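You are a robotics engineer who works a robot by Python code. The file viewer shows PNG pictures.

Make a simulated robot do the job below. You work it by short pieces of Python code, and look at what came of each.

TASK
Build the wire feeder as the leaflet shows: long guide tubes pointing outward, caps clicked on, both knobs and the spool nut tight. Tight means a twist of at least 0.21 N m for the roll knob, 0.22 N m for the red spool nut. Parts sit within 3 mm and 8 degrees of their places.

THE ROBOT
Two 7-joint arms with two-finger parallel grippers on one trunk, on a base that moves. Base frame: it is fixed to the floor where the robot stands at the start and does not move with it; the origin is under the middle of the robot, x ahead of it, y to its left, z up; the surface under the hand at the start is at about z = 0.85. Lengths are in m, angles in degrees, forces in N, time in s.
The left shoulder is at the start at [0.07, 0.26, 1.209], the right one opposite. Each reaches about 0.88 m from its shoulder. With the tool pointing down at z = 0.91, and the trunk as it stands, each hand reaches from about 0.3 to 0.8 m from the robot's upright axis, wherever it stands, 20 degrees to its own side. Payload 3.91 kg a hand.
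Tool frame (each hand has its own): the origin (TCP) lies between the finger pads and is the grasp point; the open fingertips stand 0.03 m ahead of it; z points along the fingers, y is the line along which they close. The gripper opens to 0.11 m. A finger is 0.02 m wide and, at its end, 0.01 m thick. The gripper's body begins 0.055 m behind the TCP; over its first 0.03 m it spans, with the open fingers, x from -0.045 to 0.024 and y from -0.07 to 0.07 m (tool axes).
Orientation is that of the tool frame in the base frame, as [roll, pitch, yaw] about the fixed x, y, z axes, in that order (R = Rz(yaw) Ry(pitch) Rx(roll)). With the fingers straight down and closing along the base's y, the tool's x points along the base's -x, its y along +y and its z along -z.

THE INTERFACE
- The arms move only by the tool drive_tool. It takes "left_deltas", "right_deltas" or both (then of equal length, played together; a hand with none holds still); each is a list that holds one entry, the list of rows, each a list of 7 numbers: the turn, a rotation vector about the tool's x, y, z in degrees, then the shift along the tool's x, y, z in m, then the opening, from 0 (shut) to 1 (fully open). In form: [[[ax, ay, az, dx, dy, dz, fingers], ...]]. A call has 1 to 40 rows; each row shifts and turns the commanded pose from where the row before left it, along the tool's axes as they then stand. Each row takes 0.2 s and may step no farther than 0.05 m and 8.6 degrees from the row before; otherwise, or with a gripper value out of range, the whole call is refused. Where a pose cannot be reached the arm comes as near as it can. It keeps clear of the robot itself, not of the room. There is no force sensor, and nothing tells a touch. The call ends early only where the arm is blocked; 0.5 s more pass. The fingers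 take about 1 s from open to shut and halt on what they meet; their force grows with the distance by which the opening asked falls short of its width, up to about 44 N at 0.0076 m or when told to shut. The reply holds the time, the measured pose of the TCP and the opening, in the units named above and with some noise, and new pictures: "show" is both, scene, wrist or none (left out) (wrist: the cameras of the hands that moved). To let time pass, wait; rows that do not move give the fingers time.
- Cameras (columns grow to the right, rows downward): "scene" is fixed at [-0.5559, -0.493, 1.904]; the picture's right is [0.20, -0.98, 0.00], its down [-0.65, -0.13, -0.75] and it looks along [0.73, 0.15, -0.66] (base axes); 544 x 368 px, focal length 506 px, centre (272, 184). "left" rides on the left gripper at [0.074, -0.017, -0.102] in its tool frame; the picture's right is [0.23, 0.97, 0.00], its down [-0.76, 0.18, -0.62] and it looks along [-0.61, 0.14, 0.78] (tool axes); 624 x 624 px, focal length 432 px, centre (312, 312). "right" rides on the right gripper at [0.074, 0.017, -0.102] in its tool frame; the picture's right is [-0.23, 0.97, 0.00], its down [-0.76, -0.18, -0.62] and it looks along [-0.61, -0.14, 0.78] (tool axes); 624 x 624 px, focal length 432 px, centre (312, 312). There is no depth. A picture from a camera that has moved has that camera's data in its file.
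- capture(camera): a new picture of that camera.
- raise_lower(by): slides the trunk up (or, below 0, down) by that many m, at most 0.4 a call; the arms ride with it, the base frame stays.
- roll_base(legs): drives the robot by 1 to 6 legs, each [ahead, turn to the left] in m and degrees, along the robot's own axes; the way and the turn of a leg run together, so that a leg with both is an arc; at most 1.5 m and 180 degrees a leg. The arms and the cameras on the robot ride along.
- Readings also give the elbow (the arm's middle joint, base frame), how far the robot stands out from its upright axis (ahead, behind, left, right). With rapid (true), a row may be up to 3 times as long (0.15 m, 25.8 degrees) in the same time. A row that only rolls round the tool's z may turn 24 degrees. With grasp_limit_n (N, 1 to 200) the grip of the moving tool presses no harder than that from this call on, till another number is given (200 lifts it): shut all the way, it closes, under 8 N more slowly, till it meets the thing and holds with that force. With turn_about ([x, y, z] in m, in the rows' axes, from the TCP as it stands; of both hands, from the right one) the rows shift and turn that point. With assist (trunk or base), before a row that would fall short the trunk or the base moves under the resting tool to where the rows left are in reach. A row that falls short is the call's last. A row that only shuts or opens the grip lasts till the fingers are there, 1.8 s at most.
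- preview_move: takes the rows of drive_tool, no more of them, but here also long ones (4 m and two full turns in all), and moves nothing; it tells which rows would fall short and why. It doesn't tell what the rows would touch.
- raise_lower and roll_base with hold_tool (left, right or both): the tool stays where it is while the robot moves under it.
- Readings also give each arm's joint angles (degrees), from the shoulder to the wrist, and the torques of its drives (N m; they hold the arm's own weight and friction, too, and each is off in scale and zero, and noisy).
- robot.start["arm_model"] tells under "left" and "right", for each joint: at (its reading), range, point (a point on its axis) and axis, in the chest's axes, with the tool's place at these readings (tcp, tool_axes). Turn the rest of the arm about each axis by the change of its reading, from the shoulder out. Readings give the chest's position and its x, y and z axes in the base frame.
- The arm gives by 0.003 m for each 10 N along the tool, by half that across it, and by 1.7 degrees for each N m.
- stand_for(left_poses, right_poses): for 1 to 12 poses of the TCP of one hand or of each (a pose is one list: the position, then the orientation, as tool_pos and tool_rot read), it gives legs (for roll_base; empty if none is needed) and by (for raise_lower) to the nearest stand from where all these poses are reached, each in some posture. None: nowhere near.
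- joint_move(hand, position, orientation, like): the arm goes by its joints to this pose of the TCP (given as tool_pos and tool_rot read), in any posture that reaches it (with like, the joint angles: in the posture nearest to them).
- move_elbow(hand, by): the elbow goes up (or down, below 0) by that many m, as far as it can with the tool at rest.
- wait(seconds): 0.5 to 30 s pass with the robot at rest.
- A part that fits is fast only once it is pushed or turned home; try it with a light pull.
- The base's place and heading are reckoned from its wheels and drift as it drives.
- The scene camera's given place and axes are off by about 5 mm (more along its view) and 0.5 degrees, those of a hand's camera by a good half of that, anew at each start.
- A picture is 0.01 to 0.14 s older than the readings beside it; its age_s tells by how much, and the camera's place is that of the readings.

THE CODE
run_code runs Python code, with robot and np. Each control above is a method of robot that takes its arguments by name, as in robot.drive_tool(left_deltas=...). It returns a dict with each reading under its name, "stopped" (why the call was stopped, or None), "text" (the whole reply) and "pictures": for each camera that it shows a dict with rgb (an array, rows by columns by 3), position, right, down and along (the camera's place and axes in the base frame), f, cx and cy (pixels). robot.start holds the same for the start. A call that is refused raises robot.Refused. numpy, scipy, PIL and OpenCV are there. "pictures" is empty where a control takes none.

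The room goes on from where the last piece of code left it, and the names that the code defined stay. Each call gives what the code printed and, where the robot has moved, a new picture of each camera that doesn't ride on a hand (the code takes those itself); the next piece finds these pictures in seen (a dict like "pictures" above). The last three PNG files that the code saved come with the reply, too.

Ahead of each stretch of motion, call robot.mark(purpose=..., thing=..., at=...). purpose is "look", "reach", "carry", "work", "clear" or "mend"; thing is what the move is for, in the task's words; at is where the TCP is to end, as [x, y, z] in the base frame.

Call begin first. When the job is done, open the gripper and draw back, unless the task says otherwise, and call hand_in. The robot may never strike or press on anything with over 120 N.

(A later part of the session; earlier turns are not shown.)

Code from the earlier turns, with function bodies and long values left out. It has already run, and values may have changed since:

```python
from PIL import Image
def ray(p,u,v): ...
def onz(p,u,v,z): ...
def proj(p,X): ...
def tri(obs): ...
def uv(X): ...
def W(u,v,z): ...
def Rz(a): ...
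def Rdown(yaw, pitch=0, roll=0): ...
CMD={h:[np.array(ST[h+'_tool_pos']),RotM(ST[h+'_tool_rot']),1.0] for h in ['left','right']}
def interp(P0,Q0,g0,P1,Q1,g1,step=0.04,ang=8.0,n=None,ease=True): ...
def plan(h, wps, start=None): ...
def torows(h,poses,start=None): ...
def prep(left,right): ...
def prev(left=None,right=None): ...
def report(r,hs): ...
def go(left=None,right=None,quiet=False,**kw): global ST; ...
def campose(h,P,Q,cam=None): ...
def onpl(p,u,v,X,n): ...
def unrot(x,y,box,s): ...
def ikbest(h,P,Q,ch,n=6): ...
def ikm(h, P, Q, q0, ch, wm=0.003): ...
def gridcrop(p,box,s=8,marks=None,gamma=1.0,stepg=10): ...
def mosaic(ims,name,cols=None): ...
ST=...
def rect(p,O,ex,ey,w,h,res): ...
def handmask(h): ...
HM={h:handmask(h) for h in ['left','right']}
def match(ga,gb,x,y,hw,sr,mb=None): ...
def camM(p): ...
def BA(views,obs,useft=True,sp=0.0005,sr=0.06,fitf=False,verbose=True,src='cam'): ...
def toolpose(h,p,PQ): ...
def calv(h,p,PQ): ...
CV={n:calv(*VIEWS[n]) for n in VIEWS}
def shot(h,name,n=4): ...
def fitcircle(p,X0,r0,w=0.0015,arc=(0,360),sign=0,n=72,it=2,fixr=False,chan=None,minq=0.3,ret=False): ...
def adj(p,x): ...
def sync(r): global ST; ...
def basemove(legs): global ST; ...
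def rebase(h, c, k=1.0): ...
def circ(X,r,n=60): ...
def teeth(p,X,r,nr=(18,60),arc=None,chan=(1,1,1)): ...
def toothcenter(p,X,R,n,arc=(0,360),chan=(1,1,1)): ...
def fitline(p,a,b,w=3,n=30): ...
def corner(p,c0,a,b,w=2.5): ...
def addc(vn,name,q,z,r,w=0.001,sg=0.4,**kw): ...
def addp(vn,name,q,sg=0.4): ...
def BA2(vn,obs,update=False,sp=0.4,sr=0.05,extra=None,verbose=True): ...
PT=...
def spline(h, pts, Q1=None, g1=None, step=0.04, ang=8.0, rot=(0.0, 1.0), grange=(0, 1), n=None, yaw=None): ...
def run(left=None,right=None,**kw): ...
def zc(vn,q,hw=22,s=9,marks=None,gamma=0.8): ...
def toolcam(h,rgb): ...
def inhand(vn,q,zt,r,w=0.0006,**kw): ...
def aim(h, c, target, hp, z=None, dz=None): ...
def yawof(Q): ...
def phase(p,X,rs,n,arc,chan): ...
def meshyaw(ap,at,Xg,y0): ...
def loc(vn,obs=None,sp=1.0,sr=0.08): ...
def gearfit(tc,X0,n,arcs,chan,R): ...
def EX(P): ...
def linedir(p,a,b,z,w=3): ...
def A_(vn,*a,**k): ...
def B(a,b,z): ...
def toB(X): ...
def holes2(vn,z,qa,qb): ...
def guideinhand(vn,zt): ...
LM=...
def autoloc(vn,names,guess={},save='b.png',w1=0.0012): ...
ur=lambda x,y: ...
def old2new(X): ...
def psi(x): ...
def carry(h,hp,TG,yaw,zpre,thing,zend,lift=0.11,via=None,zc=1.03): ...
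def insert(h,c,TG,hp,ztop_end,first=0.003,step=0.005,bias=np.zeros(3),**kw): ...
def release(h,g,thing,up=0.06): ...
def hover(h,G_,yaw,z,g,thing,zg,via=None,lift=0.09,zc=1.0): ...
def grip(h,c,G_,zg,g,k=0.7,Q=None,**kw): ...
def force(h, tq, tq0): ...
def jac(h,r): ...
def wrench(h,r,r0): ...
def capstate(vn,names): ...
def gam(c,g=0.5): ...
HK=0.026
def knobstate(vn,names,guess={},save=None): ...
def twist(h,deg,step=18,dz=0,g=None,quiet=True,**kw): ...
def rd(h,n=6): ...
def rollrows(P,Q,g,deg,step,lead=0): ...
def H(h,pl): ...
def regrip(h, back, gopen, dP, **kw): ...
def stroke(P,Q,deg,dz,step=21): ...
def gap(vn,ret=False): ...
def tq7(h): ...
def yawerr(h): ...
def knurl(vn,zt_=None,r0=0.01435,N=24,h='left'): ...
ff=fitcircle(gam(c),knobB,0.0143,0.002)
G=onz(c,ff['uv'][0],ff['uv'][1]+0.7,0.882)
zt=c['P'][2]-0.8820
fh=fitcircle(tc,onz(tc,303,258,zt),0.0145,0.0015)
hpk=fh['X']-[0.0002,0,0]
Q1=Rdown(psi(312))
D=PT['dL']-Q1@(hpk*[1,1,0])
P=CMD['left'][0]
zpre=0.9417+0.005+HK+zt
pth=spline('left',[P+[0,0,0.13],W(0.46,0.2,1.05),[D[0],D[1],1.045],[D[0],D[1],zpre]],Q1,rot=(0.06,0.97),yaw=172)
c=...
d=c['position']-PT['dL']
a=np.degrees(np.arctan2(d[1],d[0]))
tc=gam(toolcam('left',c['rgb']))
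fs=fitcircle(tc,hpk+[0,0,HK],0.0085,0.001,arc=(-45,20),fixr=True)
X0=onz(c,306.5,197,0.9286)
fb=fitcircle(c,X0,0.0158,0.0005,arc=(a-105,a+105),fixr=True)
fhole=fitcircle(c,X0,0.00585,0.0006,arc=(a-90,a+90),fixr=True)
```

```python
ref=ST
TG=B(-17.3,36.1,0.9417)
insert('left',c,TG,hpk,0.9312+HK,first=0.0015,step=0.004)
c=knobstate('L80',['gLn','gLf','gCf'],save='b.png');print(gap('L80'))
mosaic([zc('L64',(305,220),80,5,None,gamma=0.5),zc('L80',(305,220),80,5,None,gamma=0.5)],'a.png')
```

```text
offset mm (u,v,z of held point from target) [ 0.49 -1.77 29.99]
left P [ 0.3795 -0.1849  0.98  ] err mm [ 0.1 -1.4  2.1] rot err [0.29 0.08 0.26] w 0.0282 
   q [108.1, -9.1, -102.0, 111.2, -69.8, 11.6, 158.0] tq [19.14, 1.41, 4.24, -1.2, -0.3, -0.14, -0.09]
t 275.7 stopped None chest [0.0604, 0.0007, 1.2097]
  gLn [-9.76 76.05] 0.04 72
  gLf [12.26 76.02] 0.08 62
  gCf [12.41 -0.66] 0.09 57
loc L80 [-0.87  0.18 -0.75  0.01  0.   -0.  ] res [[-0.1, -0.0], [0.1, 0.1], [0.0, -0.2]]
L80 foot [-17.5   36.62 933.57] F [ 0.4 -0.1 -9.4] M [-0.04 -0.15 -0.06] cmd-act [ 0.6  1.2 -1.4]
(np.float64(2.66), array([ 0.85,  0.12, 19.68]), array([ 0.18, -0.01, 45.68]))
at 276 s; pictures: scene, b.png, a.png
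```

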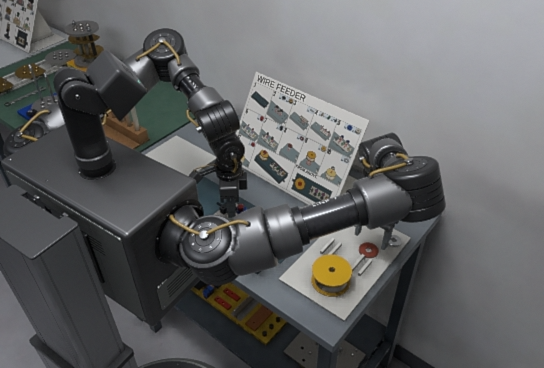

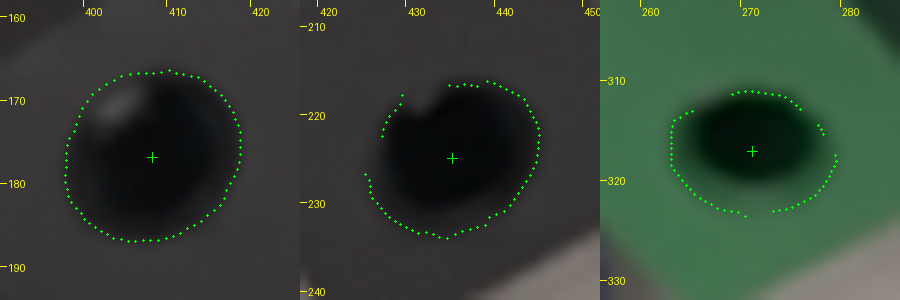

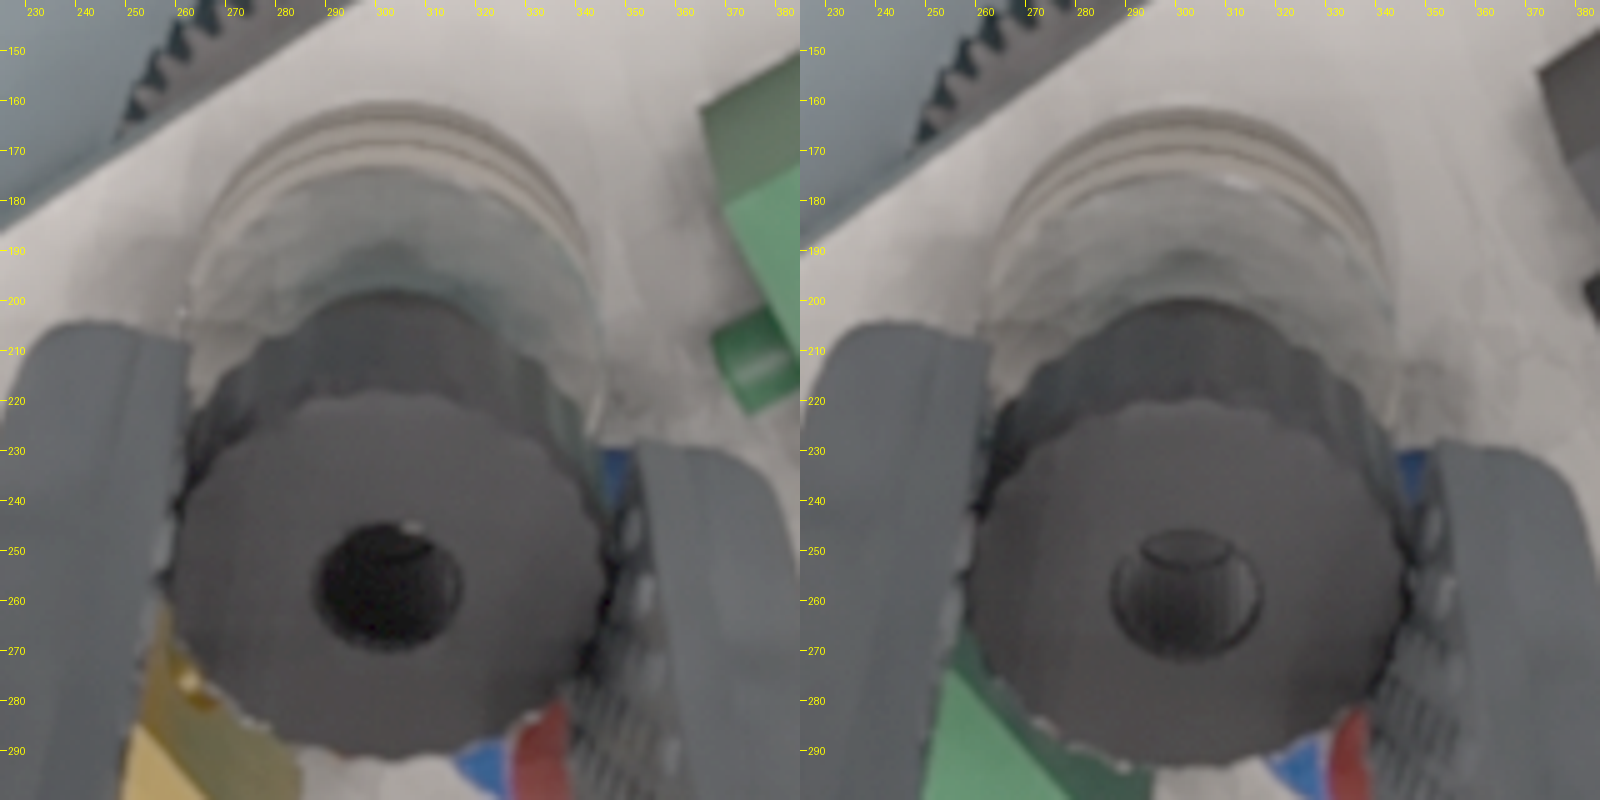

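```python
robot.mark(purpose='work',thing='the second black knob',at=(c['P']-[0,0,0.0045]).tolist())
P,Q,g=CMD['left']
run(rollrows(P,Q,0.0,318,21))
c=knobstate('L81',[]);print(gap('L81'),tq7('left'),yawerr('left'))
pl=regrip('left',318,0.36,np.array([0,0,0.0015]))
pl+=stroke(pl[-1][0],pl[-1][1],318,0.0018)
run(pl)
c=knobstate('L82',[]);print(gap('L82'),tq7('left'),yawerr('left'))
mosaic([zc(v,(305,220),80,5,None,gamma=0.5) for v in ['L81','L82']],'a.png')
```

```text
17 rows: every row is in reach
left P [ 0.3794 -0.1851  0.9793] err mm [-0.  -1.6  1.4] rot err [ 0.17 -0.11  0.36] w 0.0282 
   q [124.9, -15.0, -120.4, 113.3, -41.6, 17.1, -153.9] tq [20.77, 4.3, 4.22, -3.35, 0.33, -0.48, -0.07]
t 279.6 stopped None chest [0.0605, 0.0015, 1.207]
L81 foot [-16.64  37.17 933.41] F [ 7.7  1.  -6.4] M [-1.22  1.34 -0.03] cmd-act [-0.5  0.9 -1.2]
(np.float64(2.24), array([ 0.12,  0.23, 19.68]), array([ 0.33,  0.05, 45.68])) -0.07 -0.36
35 rows: every row is in reach
left P [ 0.3804 -0.1844  0.9767] err mm [ 1.  -0.9 -0.9] rot err [-0.05 -0.08  0.16] w 0.0282 
   q [124.6, -14.9, -120.4, 113.3, -41.7, 16.6, -154.3] tq [20.7, 4.42, 3.76, -2.86, 0.11, -0.15, -0.01]
t 287.8 stopped None chest [0.0606, 0.0012, 1.2071]
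L82 foot [-15.5   37.07 931.03] F [ 7.1  2.4 -6.2] M [-1.21  1.43  0.02] cmd-act [-1.5  1.4  0.9]
(np.float64(0.84), array([ 0.88,  0.24, 19.68]), array([ 1.31,  0.25, 45.68])) -0.01 -0.16
at 288 s; pictures: scene, a.png
```

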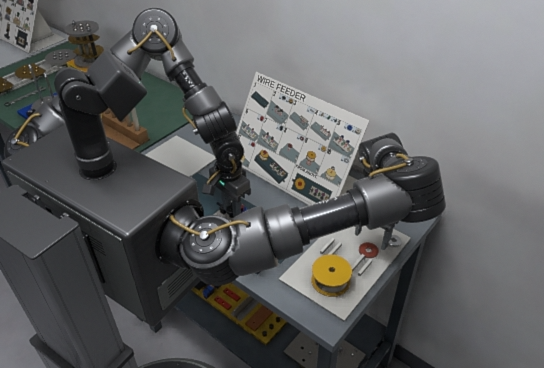

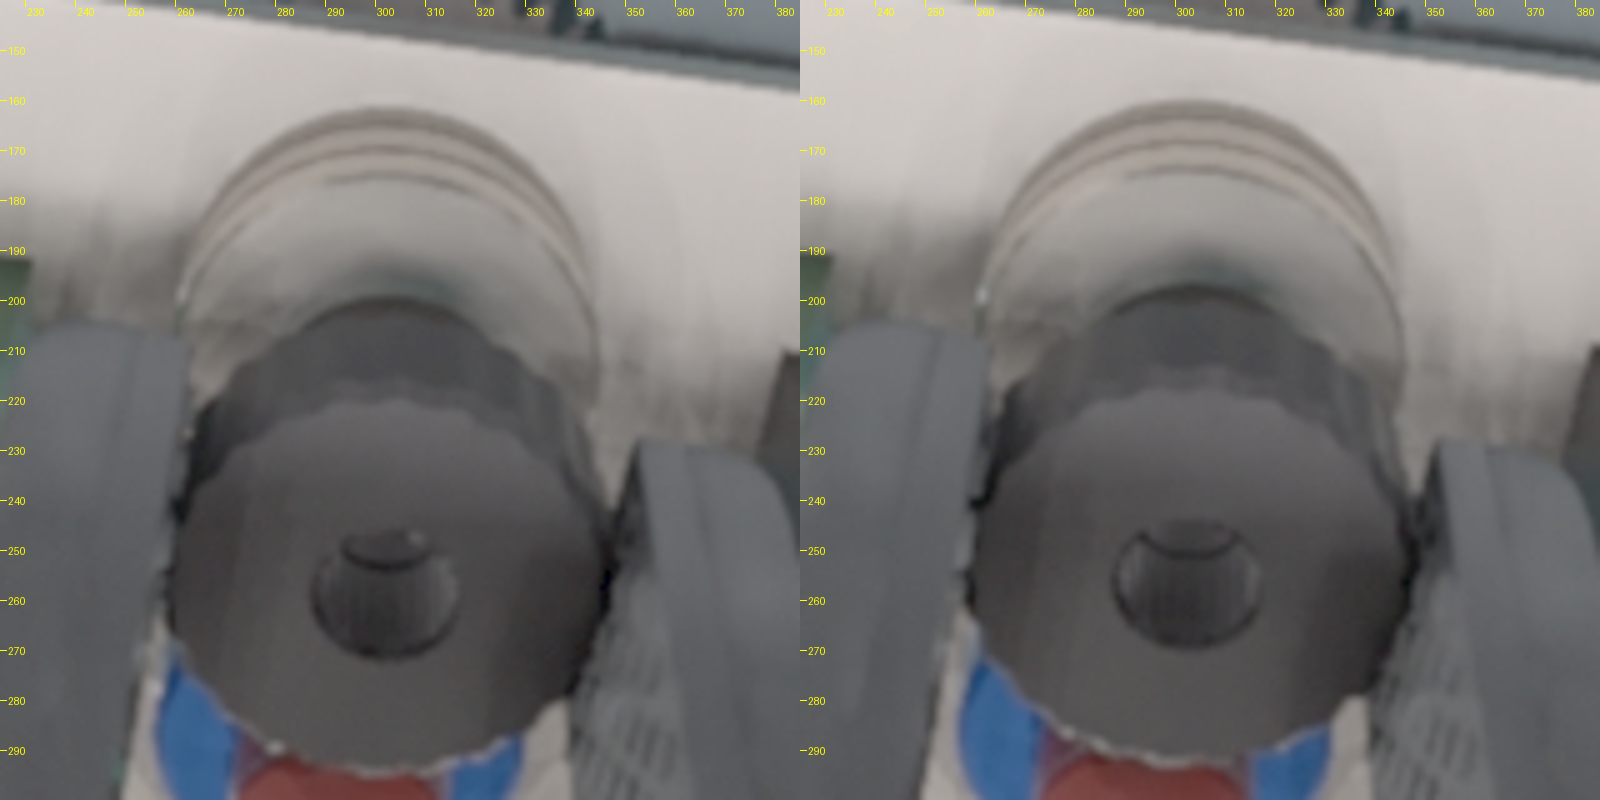

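```python
for vn in ['L83','L84']:
    pl=regrip('left',318,0.36,np.array([0,0,0.0008]))
    pl+=stroke(pl[-1][0],pl[-1][1],318,0.0015)
    run(pl,grasp_limit_n=32)
    c=knobstate(vn,[]);print(gap(vn),tq7('left'),yawerr('left'))
    if abs(tq7('left'))>0.16: break
mosaic([zc(v,(305,220),80,5,None,gamma=0.5) for v in ['L83',vn]],'a.png')
```

```text
35 rows: every row is in reach
left P [ 0.3811 -0.1853  0.9773] err mm [ 1.7 -1.8  0.4] rot err [ 0.08 -0.05 -0.14] w 0.0285 
   q [123.6, -14.7, -119.7, 113.1, -43.1, 16.5, -154.8] tq [21.34, 4.48, 4.04, -2.65, -0.16, -0.18, -0.09]
t 296.8 stopped None chest [0.0607, 0.0013, 1.2075]
L83 foot [-15.64  36.62 931.54] F [ 6.2  3.  -4.4] M [-1.08  1.1  -0.05] cmd-act [-1.2  1.8 -0.3]
(np.float64(0.15), array([ 0.94,  0.26, 19.68]), array([ 1.3 ,  0.19, 45.68])) -0.09 0.14
35 rows: every row is in reach
left P [ 0.3796 -0.1852  0.9766] err mm [ 0.2 -1.7  0.4] rot err [ 0.03 -0.14 -0.34] w 0.0285 
   q [124.2, -14.9, -120.5, 113.3, -41.9, 16.4, -154.7] tq [19.79, 3.96, 3.36, -0.51, -0.06, 0.39, -0.03]
t 305.5 stopped None chest [0.0607, 0.0011, 1.2071]
L84 foot [-15.69  36.57 931.22] F [ 2.4  6.3 -7.2] M [-1.55  0.98  0.  ] cmd-act [-1.1  1.8 -0.7]
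(np.float64(-0.72), array([ 1.2 ,  0.22, 19.68]), array([ 1.49,  0.21, 45.68])) -0.03 0.34
at 305 s; pictures: scene, a.png
```

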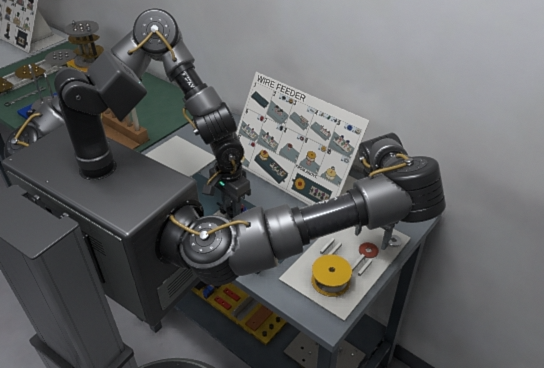

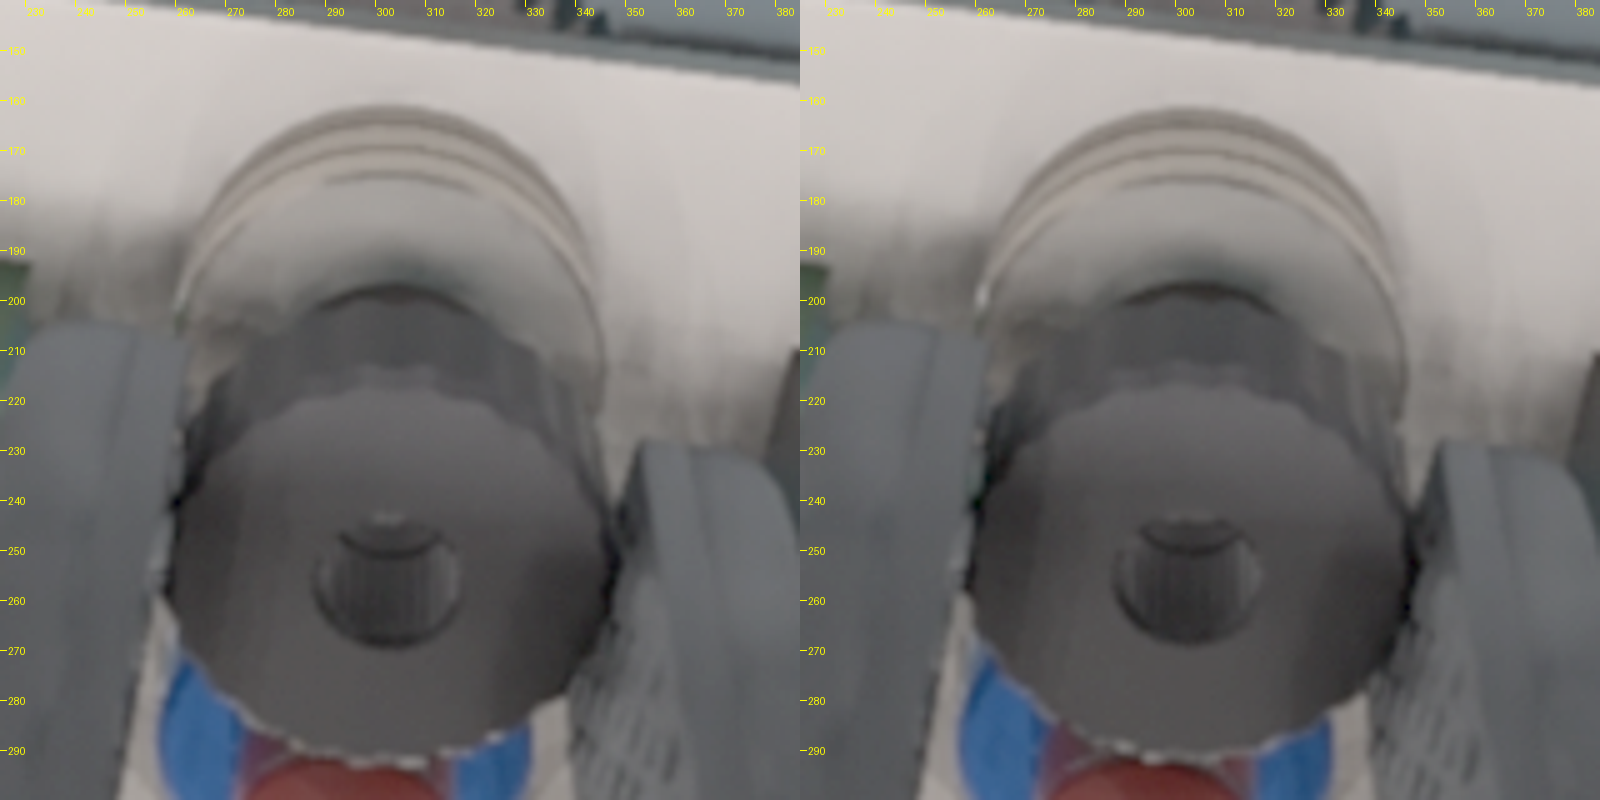

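```python
pl=regrip('left',318,0.36,np.array([0,0,0.0003]))
pl+=stroke(pl[-1][0],pl[-1][1],170,0.0012)
run(pl,grasp_limit_n=200);tot=170
print('tq7',tq7('left'),'lag',yawerr('left'))
c=knobstate('L85',[]);vs=['L85'];print(knurl('L85'))
for k in range(3):
    if abs(tq7('left'))<0.18:
        P,Q,g=CMD['left'];go(rollrows(P,Q,0.0,48,16));tot+=48;print('tq7',tq7('left'),'lag',yawerr('left'))
        c=knobstate('L%d'%(86+k),[]);vs.append('L%d'%(86+k));print(gap(vs[-1]),knurl(vs[-1]),tot)
mosaic([zc(v,(305,220),80,3,None,gamma=0.5) for v in vs],'a.png')
```

```text
28 rows: every row is in reach
left P [ 0.3785 -0.1817  0.9756] err mm [-0.9  1.8  0.3] rot err [ 0.5   0.12 -0.24] w 0.0283 
   q [116.5, -11.7, -112.2, 112.4, -55.2, 14.6, -9.5] tq [24.62, 4.28, 5.47, -4.61, -0.09, -1.39, -0.15]
t 312.5 stopped None chest [0.0604, 0.001, 1.2099]
tq7 -0.15 lag 0.24
L85 foot [-18.58  38.49 929.71] F [ 8.7 -1.6 -0.7] M [-0.57  0.38 -0.12] cmd-act [ 0.6 -1.5 -0.1]
(24, np.float64(-2.15), np.float64(10.6))
left P [ 0.3788 -0.1851  0.9753] err mm [-0.6 -1.6  0. ] rot err [0.26 0.11 1.06] w 0.0284 
   q [120.0, -13.2, -116.2, 112.6, -48.8, 15.5, -55.2] tq [22.31, 3.91, 3.55, -2.33, -0.71, -0.05, -0.64]
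t 313.5 stopped None chest [0.0599, 0.0003, 1.21]
tq7 -0.64 lag -1.06
L86 foot [-17.21  35.38 929.47] F [ 6.9  3.6 -3.9] M [-0.55  1.   -0.6 ] cmd-act [0.6 1.8 0.1]
(np.float64(-4.03), array([-1.1 ,  0.12, 19.68]), array([-1.5 ,  0.18, 45.68])) (24, np.float64(-0.31), np.float64(9.49)) 218
at 314 s; pictures: scene, a.png
```

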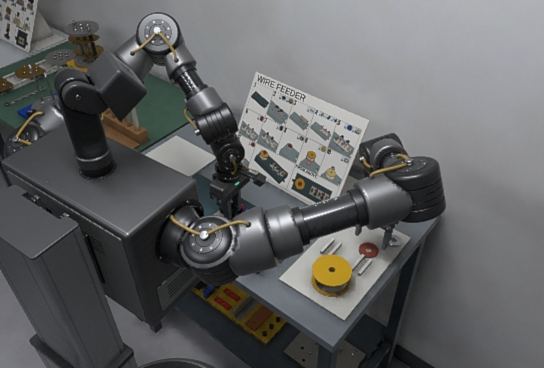

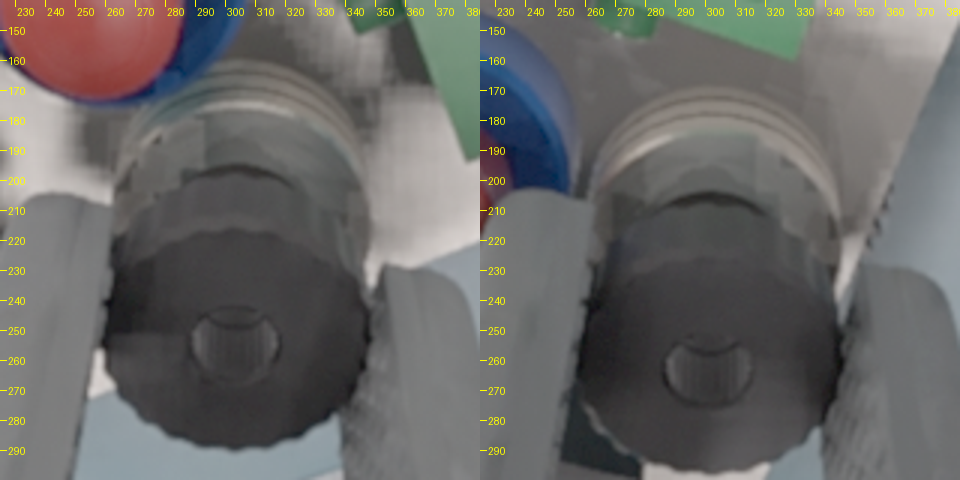

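```python
c=shot('right','R34');print(c['P'],CV['R33']['P'],CMD['right'][0],ST['right_tool_pos'])
fo=fitcircle(c,onz(c,307,187,0.859),0.0265,0.002);print('outer',uv(fo['X']),fo['r']*2e3,fo['mad'])
fi=fitcircle(c,fo['X'],0.008,0.0012);print('inner',uv(fi['X']),fi['r']*2e3,fi['mad'])
mosaic([zc('R34',fo['uv'],80,6,[fo['E'],fi['E'],fo['uv']],gamma=0.7),zc('R34',fo['uv'],30,16,None,gamma=0.7)],'a.png')
redW=fo['X'].copy()
ims=[]
for k,cc in CV.items():
    if k[0]!='R' or int(k[1:])<3:continue
    q=proj(cc,redW);d=np.linalg.norm(cc['position']-redW)
    if 20<q[0]<600 and 20<q[1]<400 and (redW-cc['position'])@cc['along']>0 and d<0.33 and HM['right'][int(q[1]),int(q[0])]>0:
        hw=int(432*0.04/((redW-cc['position'])@cc['along']));print(k,q.round(),round(d,3),round(np.degrees(np.arcsin((cc['position'][2]-redW[2])/d))))
        ims.append(zc(k,q,hw,470/(2*hw)))
mosaic(ims[:12],'b.png',4)
```

```text
[ 0.3952 -0.5585  0.9316] [ 0.3964 -0.5586  0.9314] [ 0.3965 -0.5568  0.93  ] [0.3948, -0.5589, 0.9319]
outer [ 0.6103 -0.3052  0.859 ] 54.25079789808177 0.049464378791417435
inner [ 0.6104 -0.3051  0.859 ] 16.19702279932123 0.053107182744989434
R7 [390. 114.] 0.225 73
R8 [405.  77.] 0.223 75
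R21 [517.  44.] 0.182 67
R22 [554.  55.] 0.151 63
R33 [306. 193.] 0.188 67
R34 [305. 191.] 0.188 67
at 314 s; pictures: a.png, b.png
```

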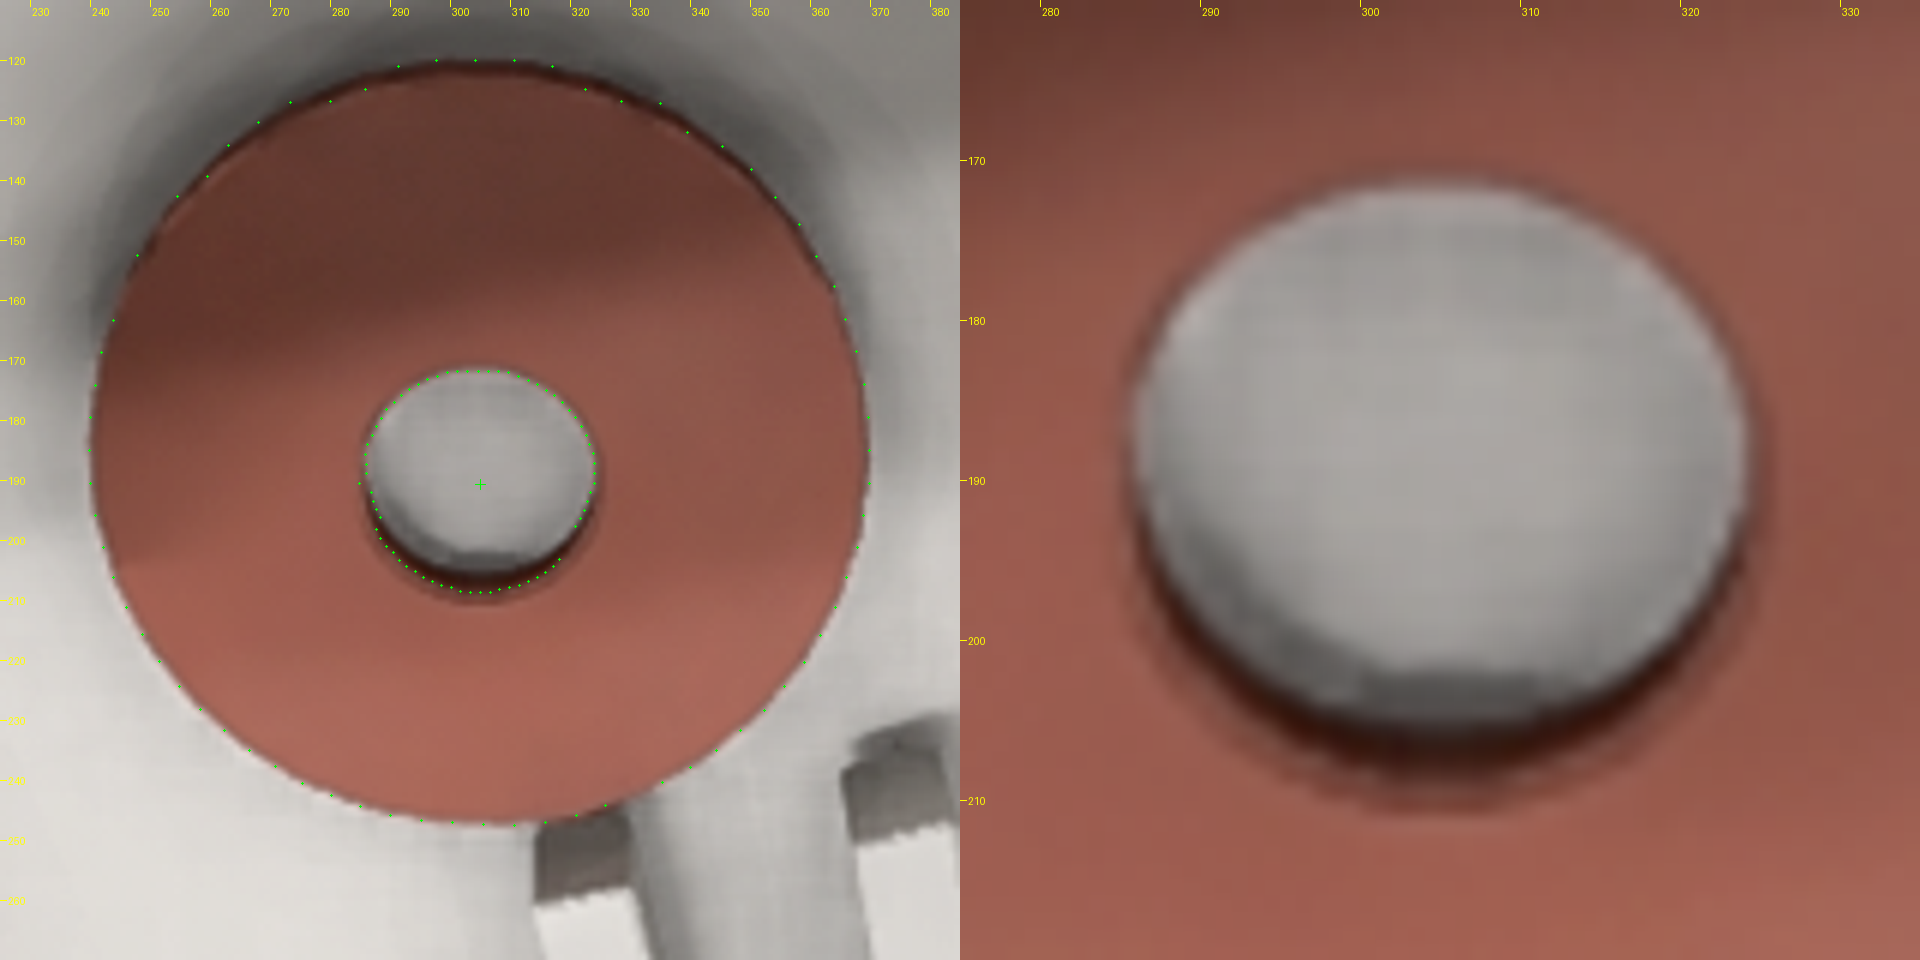

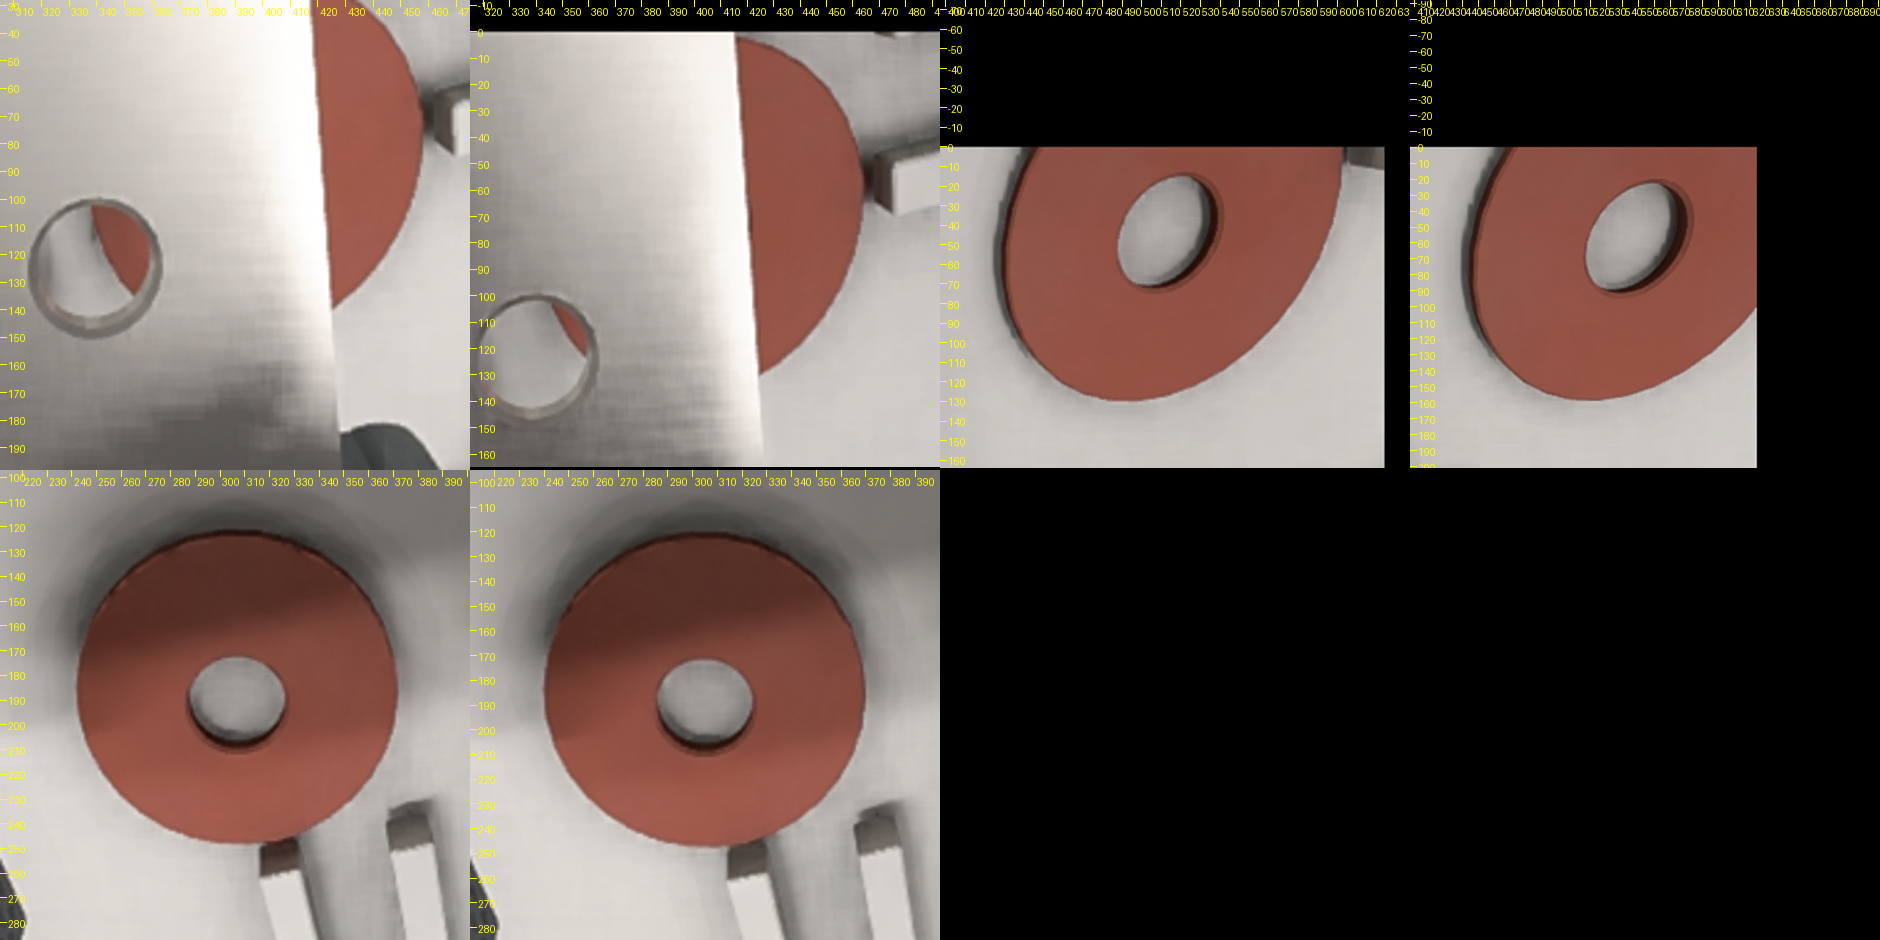

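```python
park=W(0.42,0.44,1.06)
robot.mark(purpose='clear',thing='the second black knob',at=park.tolist())
go([dict(g=0.40,n=1)],quiet=True)
P=CMD['left'][0]
pth=spline('left',[P+[0,0,0.06],W(0.43,0.10,1.035),W(0.43,0.165,1.035)],None)
run(pth)
c=shot('left','L89');Image.fromarray(c['rgb']).resize((1248,1248),Image.BICUBIC).save('b.png')
print(proj(c,W(0.445,0.185,0.957)),proj(c,W(0.445,0.185,0.8975)))
pth=spline('left',[W(0.43,0.3,1.045),park],None,g1=0.6)
run(pth)
```

```text
7 rows: every row is in reach
left P [ 0.4574 -0.058   1.0354] err mm [ 0.3 -1.8  0.4] rot err [ 0.    0.   -0.04] w 0.0443 
   q [128.5, 10.5, -119.6, 128.9, -50.4, 17.2, -66.3] tq [21.81, 0.93, 4.58, -2.33, -0.22, 0.19, 0.06]
t 316.3 stopped None chest [0.0601, -0.0003, 1.2082]
[261.314  221.0415] [270.8324 171.5608]
9 rows: every row is in reach
left P [0.5794 0.1915 1.0584] err mm [ 2.   0.2 -1.6] rot err [-0.17 -0.14 -0.24] w 0.0664 
   q [136.9, 54.3, -130.6, 128.7, -73.7, 19.5, -113.1] tq [16.6, -6.58, 5.65, -1.95, -0.1, 0.03, 0.06]
t 318.6 stopped None chest [0.0615, 0.0005, 1.2106]
at 319 s; pictures: scene, b.png
```

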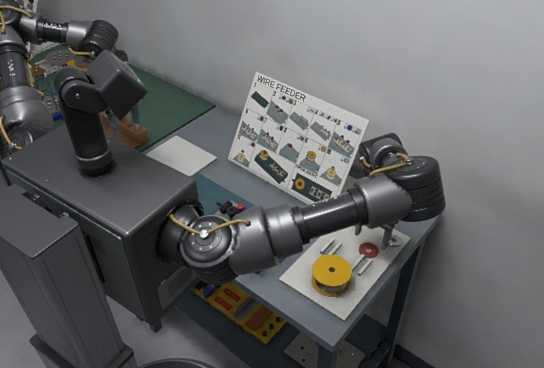

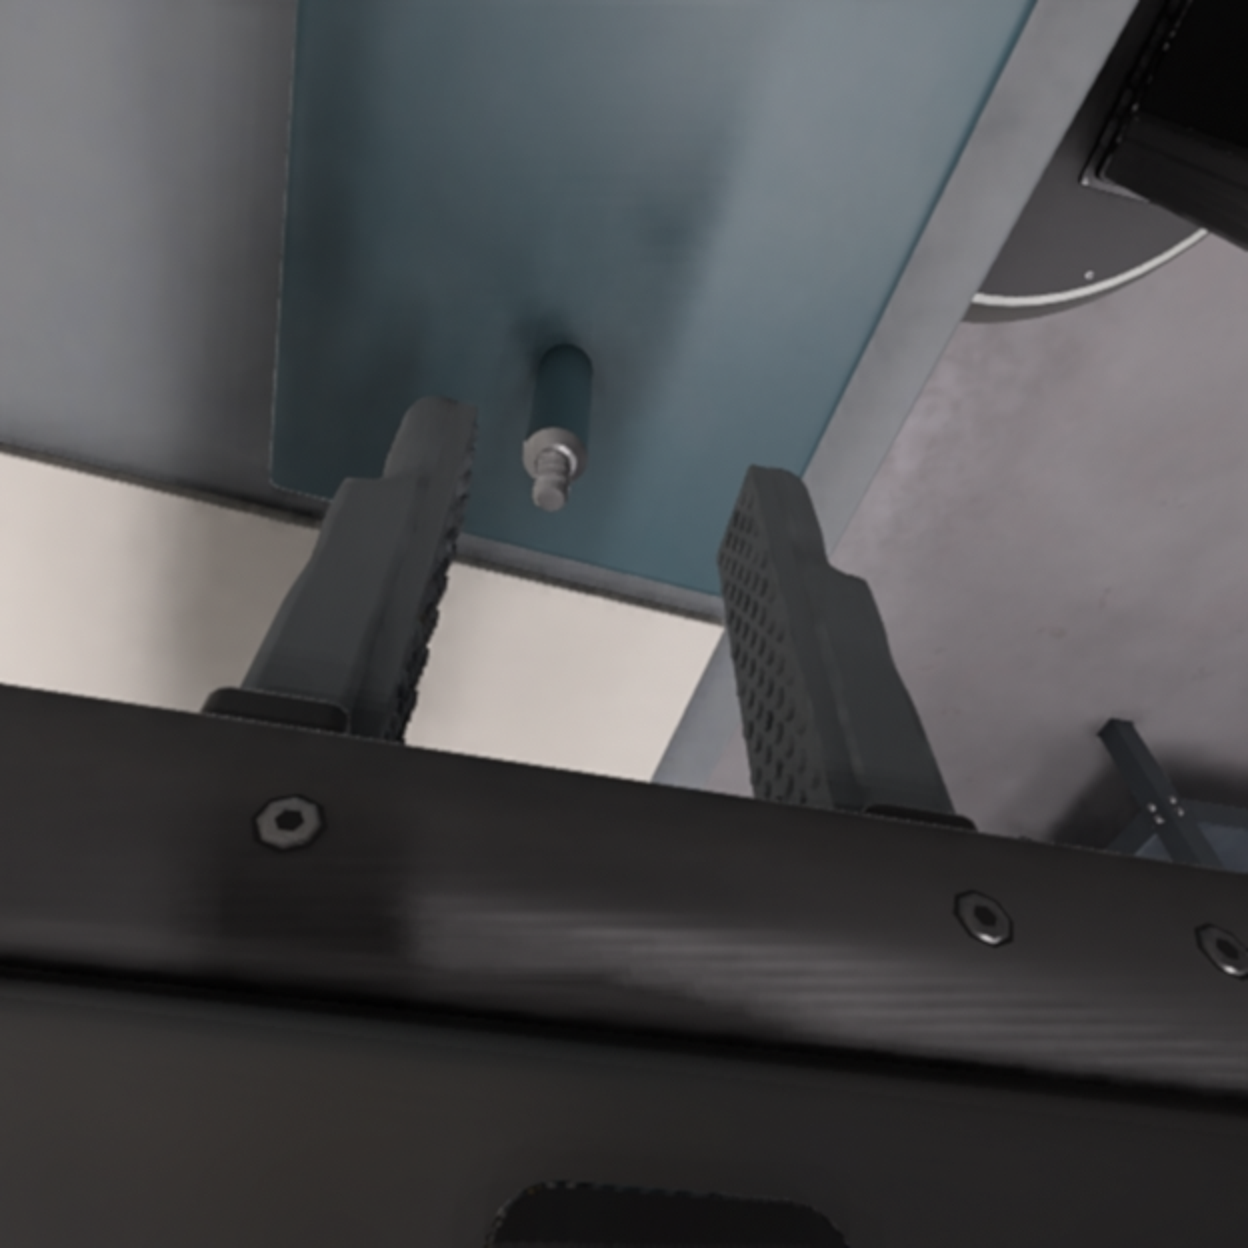

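```python
c=CV['L89']
X0=onz(c,283,184,0.8975);d=c['position']-X0;a=np.degrees(np.arctan2(d[1],d[0]))
f0=fitcircle(gam(c),X0,0.0076,0.0015,arc=(a-85,a+85));print('foot',uv(f0['X']),toB(f0['X']),f0['r']*2e3,f0['mad'])
def zonaxis(c,q,A):
    o,d=ray(c,*q);t=np.dot(A[:2]-o[:2],d[:2])/np.dot(d[:2],d[:2]);X=o+d*t;return X
for q in [(277.5,228.5),(275,247)]: X=zonaxis(c,q,f0['X']);print(uv(X))
mosaic([zc('L89',(279,212),50,10,[f0['E'],f0['uv']],gamma=0.7),zc('L2',(195,135),30,16,None,gamma=0.7)],'a.png')
```

```text
foot [0.4365 0.1904 0.8975] [  0.3  211.49 897.5 ] 14.993875148862818 0.029465253512292542
[0.4365 0.1904 0.9495]
[0.4366 0.1904 0.9668]
at 319 s; pictures: a.png
```

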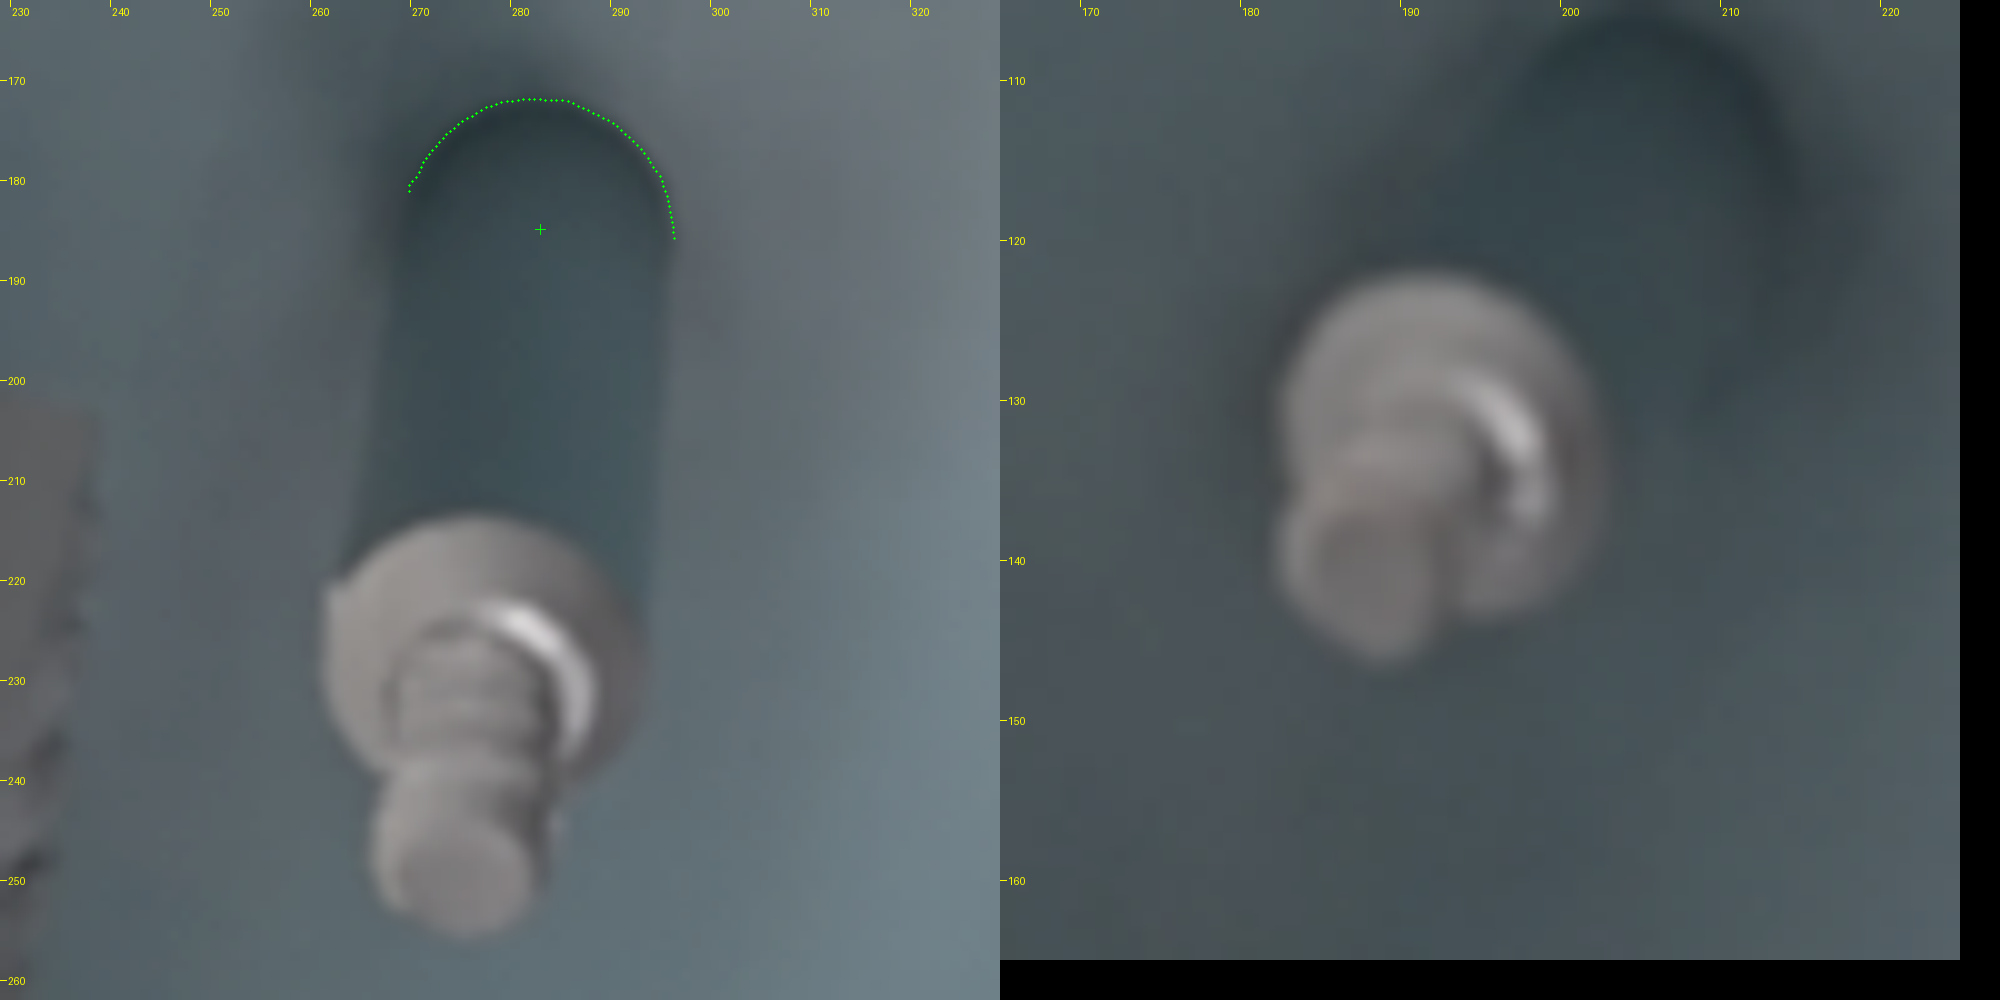

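```python
SP=f0['X'].copy();ft=fitcircle(gam(c),np.r_[SP[:2],0.969],0.003,0.0006,fixr=True);print(uv(zonaxis(c,ft['uv'],SP)))
c=CV['R34'];G=onz(c,*fo['uv'],0.8595)
# mean of the two readings of this resting pose
dP=(CV['R33']['P']-c['P'])/2;G=G+dP*[1,1,0];c2=dict(c);c2['P']=c['P']+dP
robot.mark(purpose='reach',thing='the red washer',at=[G[0],G[1],0.8863])
rebase('right',c2,0.7)
go(None,[dict(P=[G[0],G[1],0.8863],g=0.62,step=0.012)])
refR=ST
c=shot('right','R35');print(c['P'])
Image.fromarray(c['rgb']).resize((1248,1248),Image.BICUBIC).save('b.png')
fo2=fitcircle(c,G,0.027,0.002,fixr=True);fi2=fitcircle(c,G,0.0081,0.002);print(uv(fo2['X']),uv(fi2['X']),fi2['r'],uv(G))
X,res=tri([(CV['R34'],*fi['uv']),(c,*fi2['uv'])]);print(uv(X),res)
```

```text
[0.4363 0.1903 0.969 ]
right P [ 0.3964 -0.5551  0.8891] err mm [0.1 1.1 2.8] rot err [-0.05 -0.09  0.28] w 0.0687 
   q [103.1, 44.7, -126.0, 96.5, -62.5, 6.3, -35.4] tq [17.15, -2.17, 3.97, -1.0, 0.02, 0.65, 0.19]
t 320.0 stopped None chest [0.0605, 0.0013, 1.2118]
[ 0.3968 -0.5548  0.8885]
[ 0.61   -0.3055  0.8595] [ 0.6102 -0.3055  0.8595] 0.008179184746003411 [ 0.6111 -0.305   0.8595]
[ 0.6116 -0.3056  0.8619] [array([ 0.3, -0.1]), array([-0.4,  0.1])]
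at 320 s; pictures: scene, b.png
```

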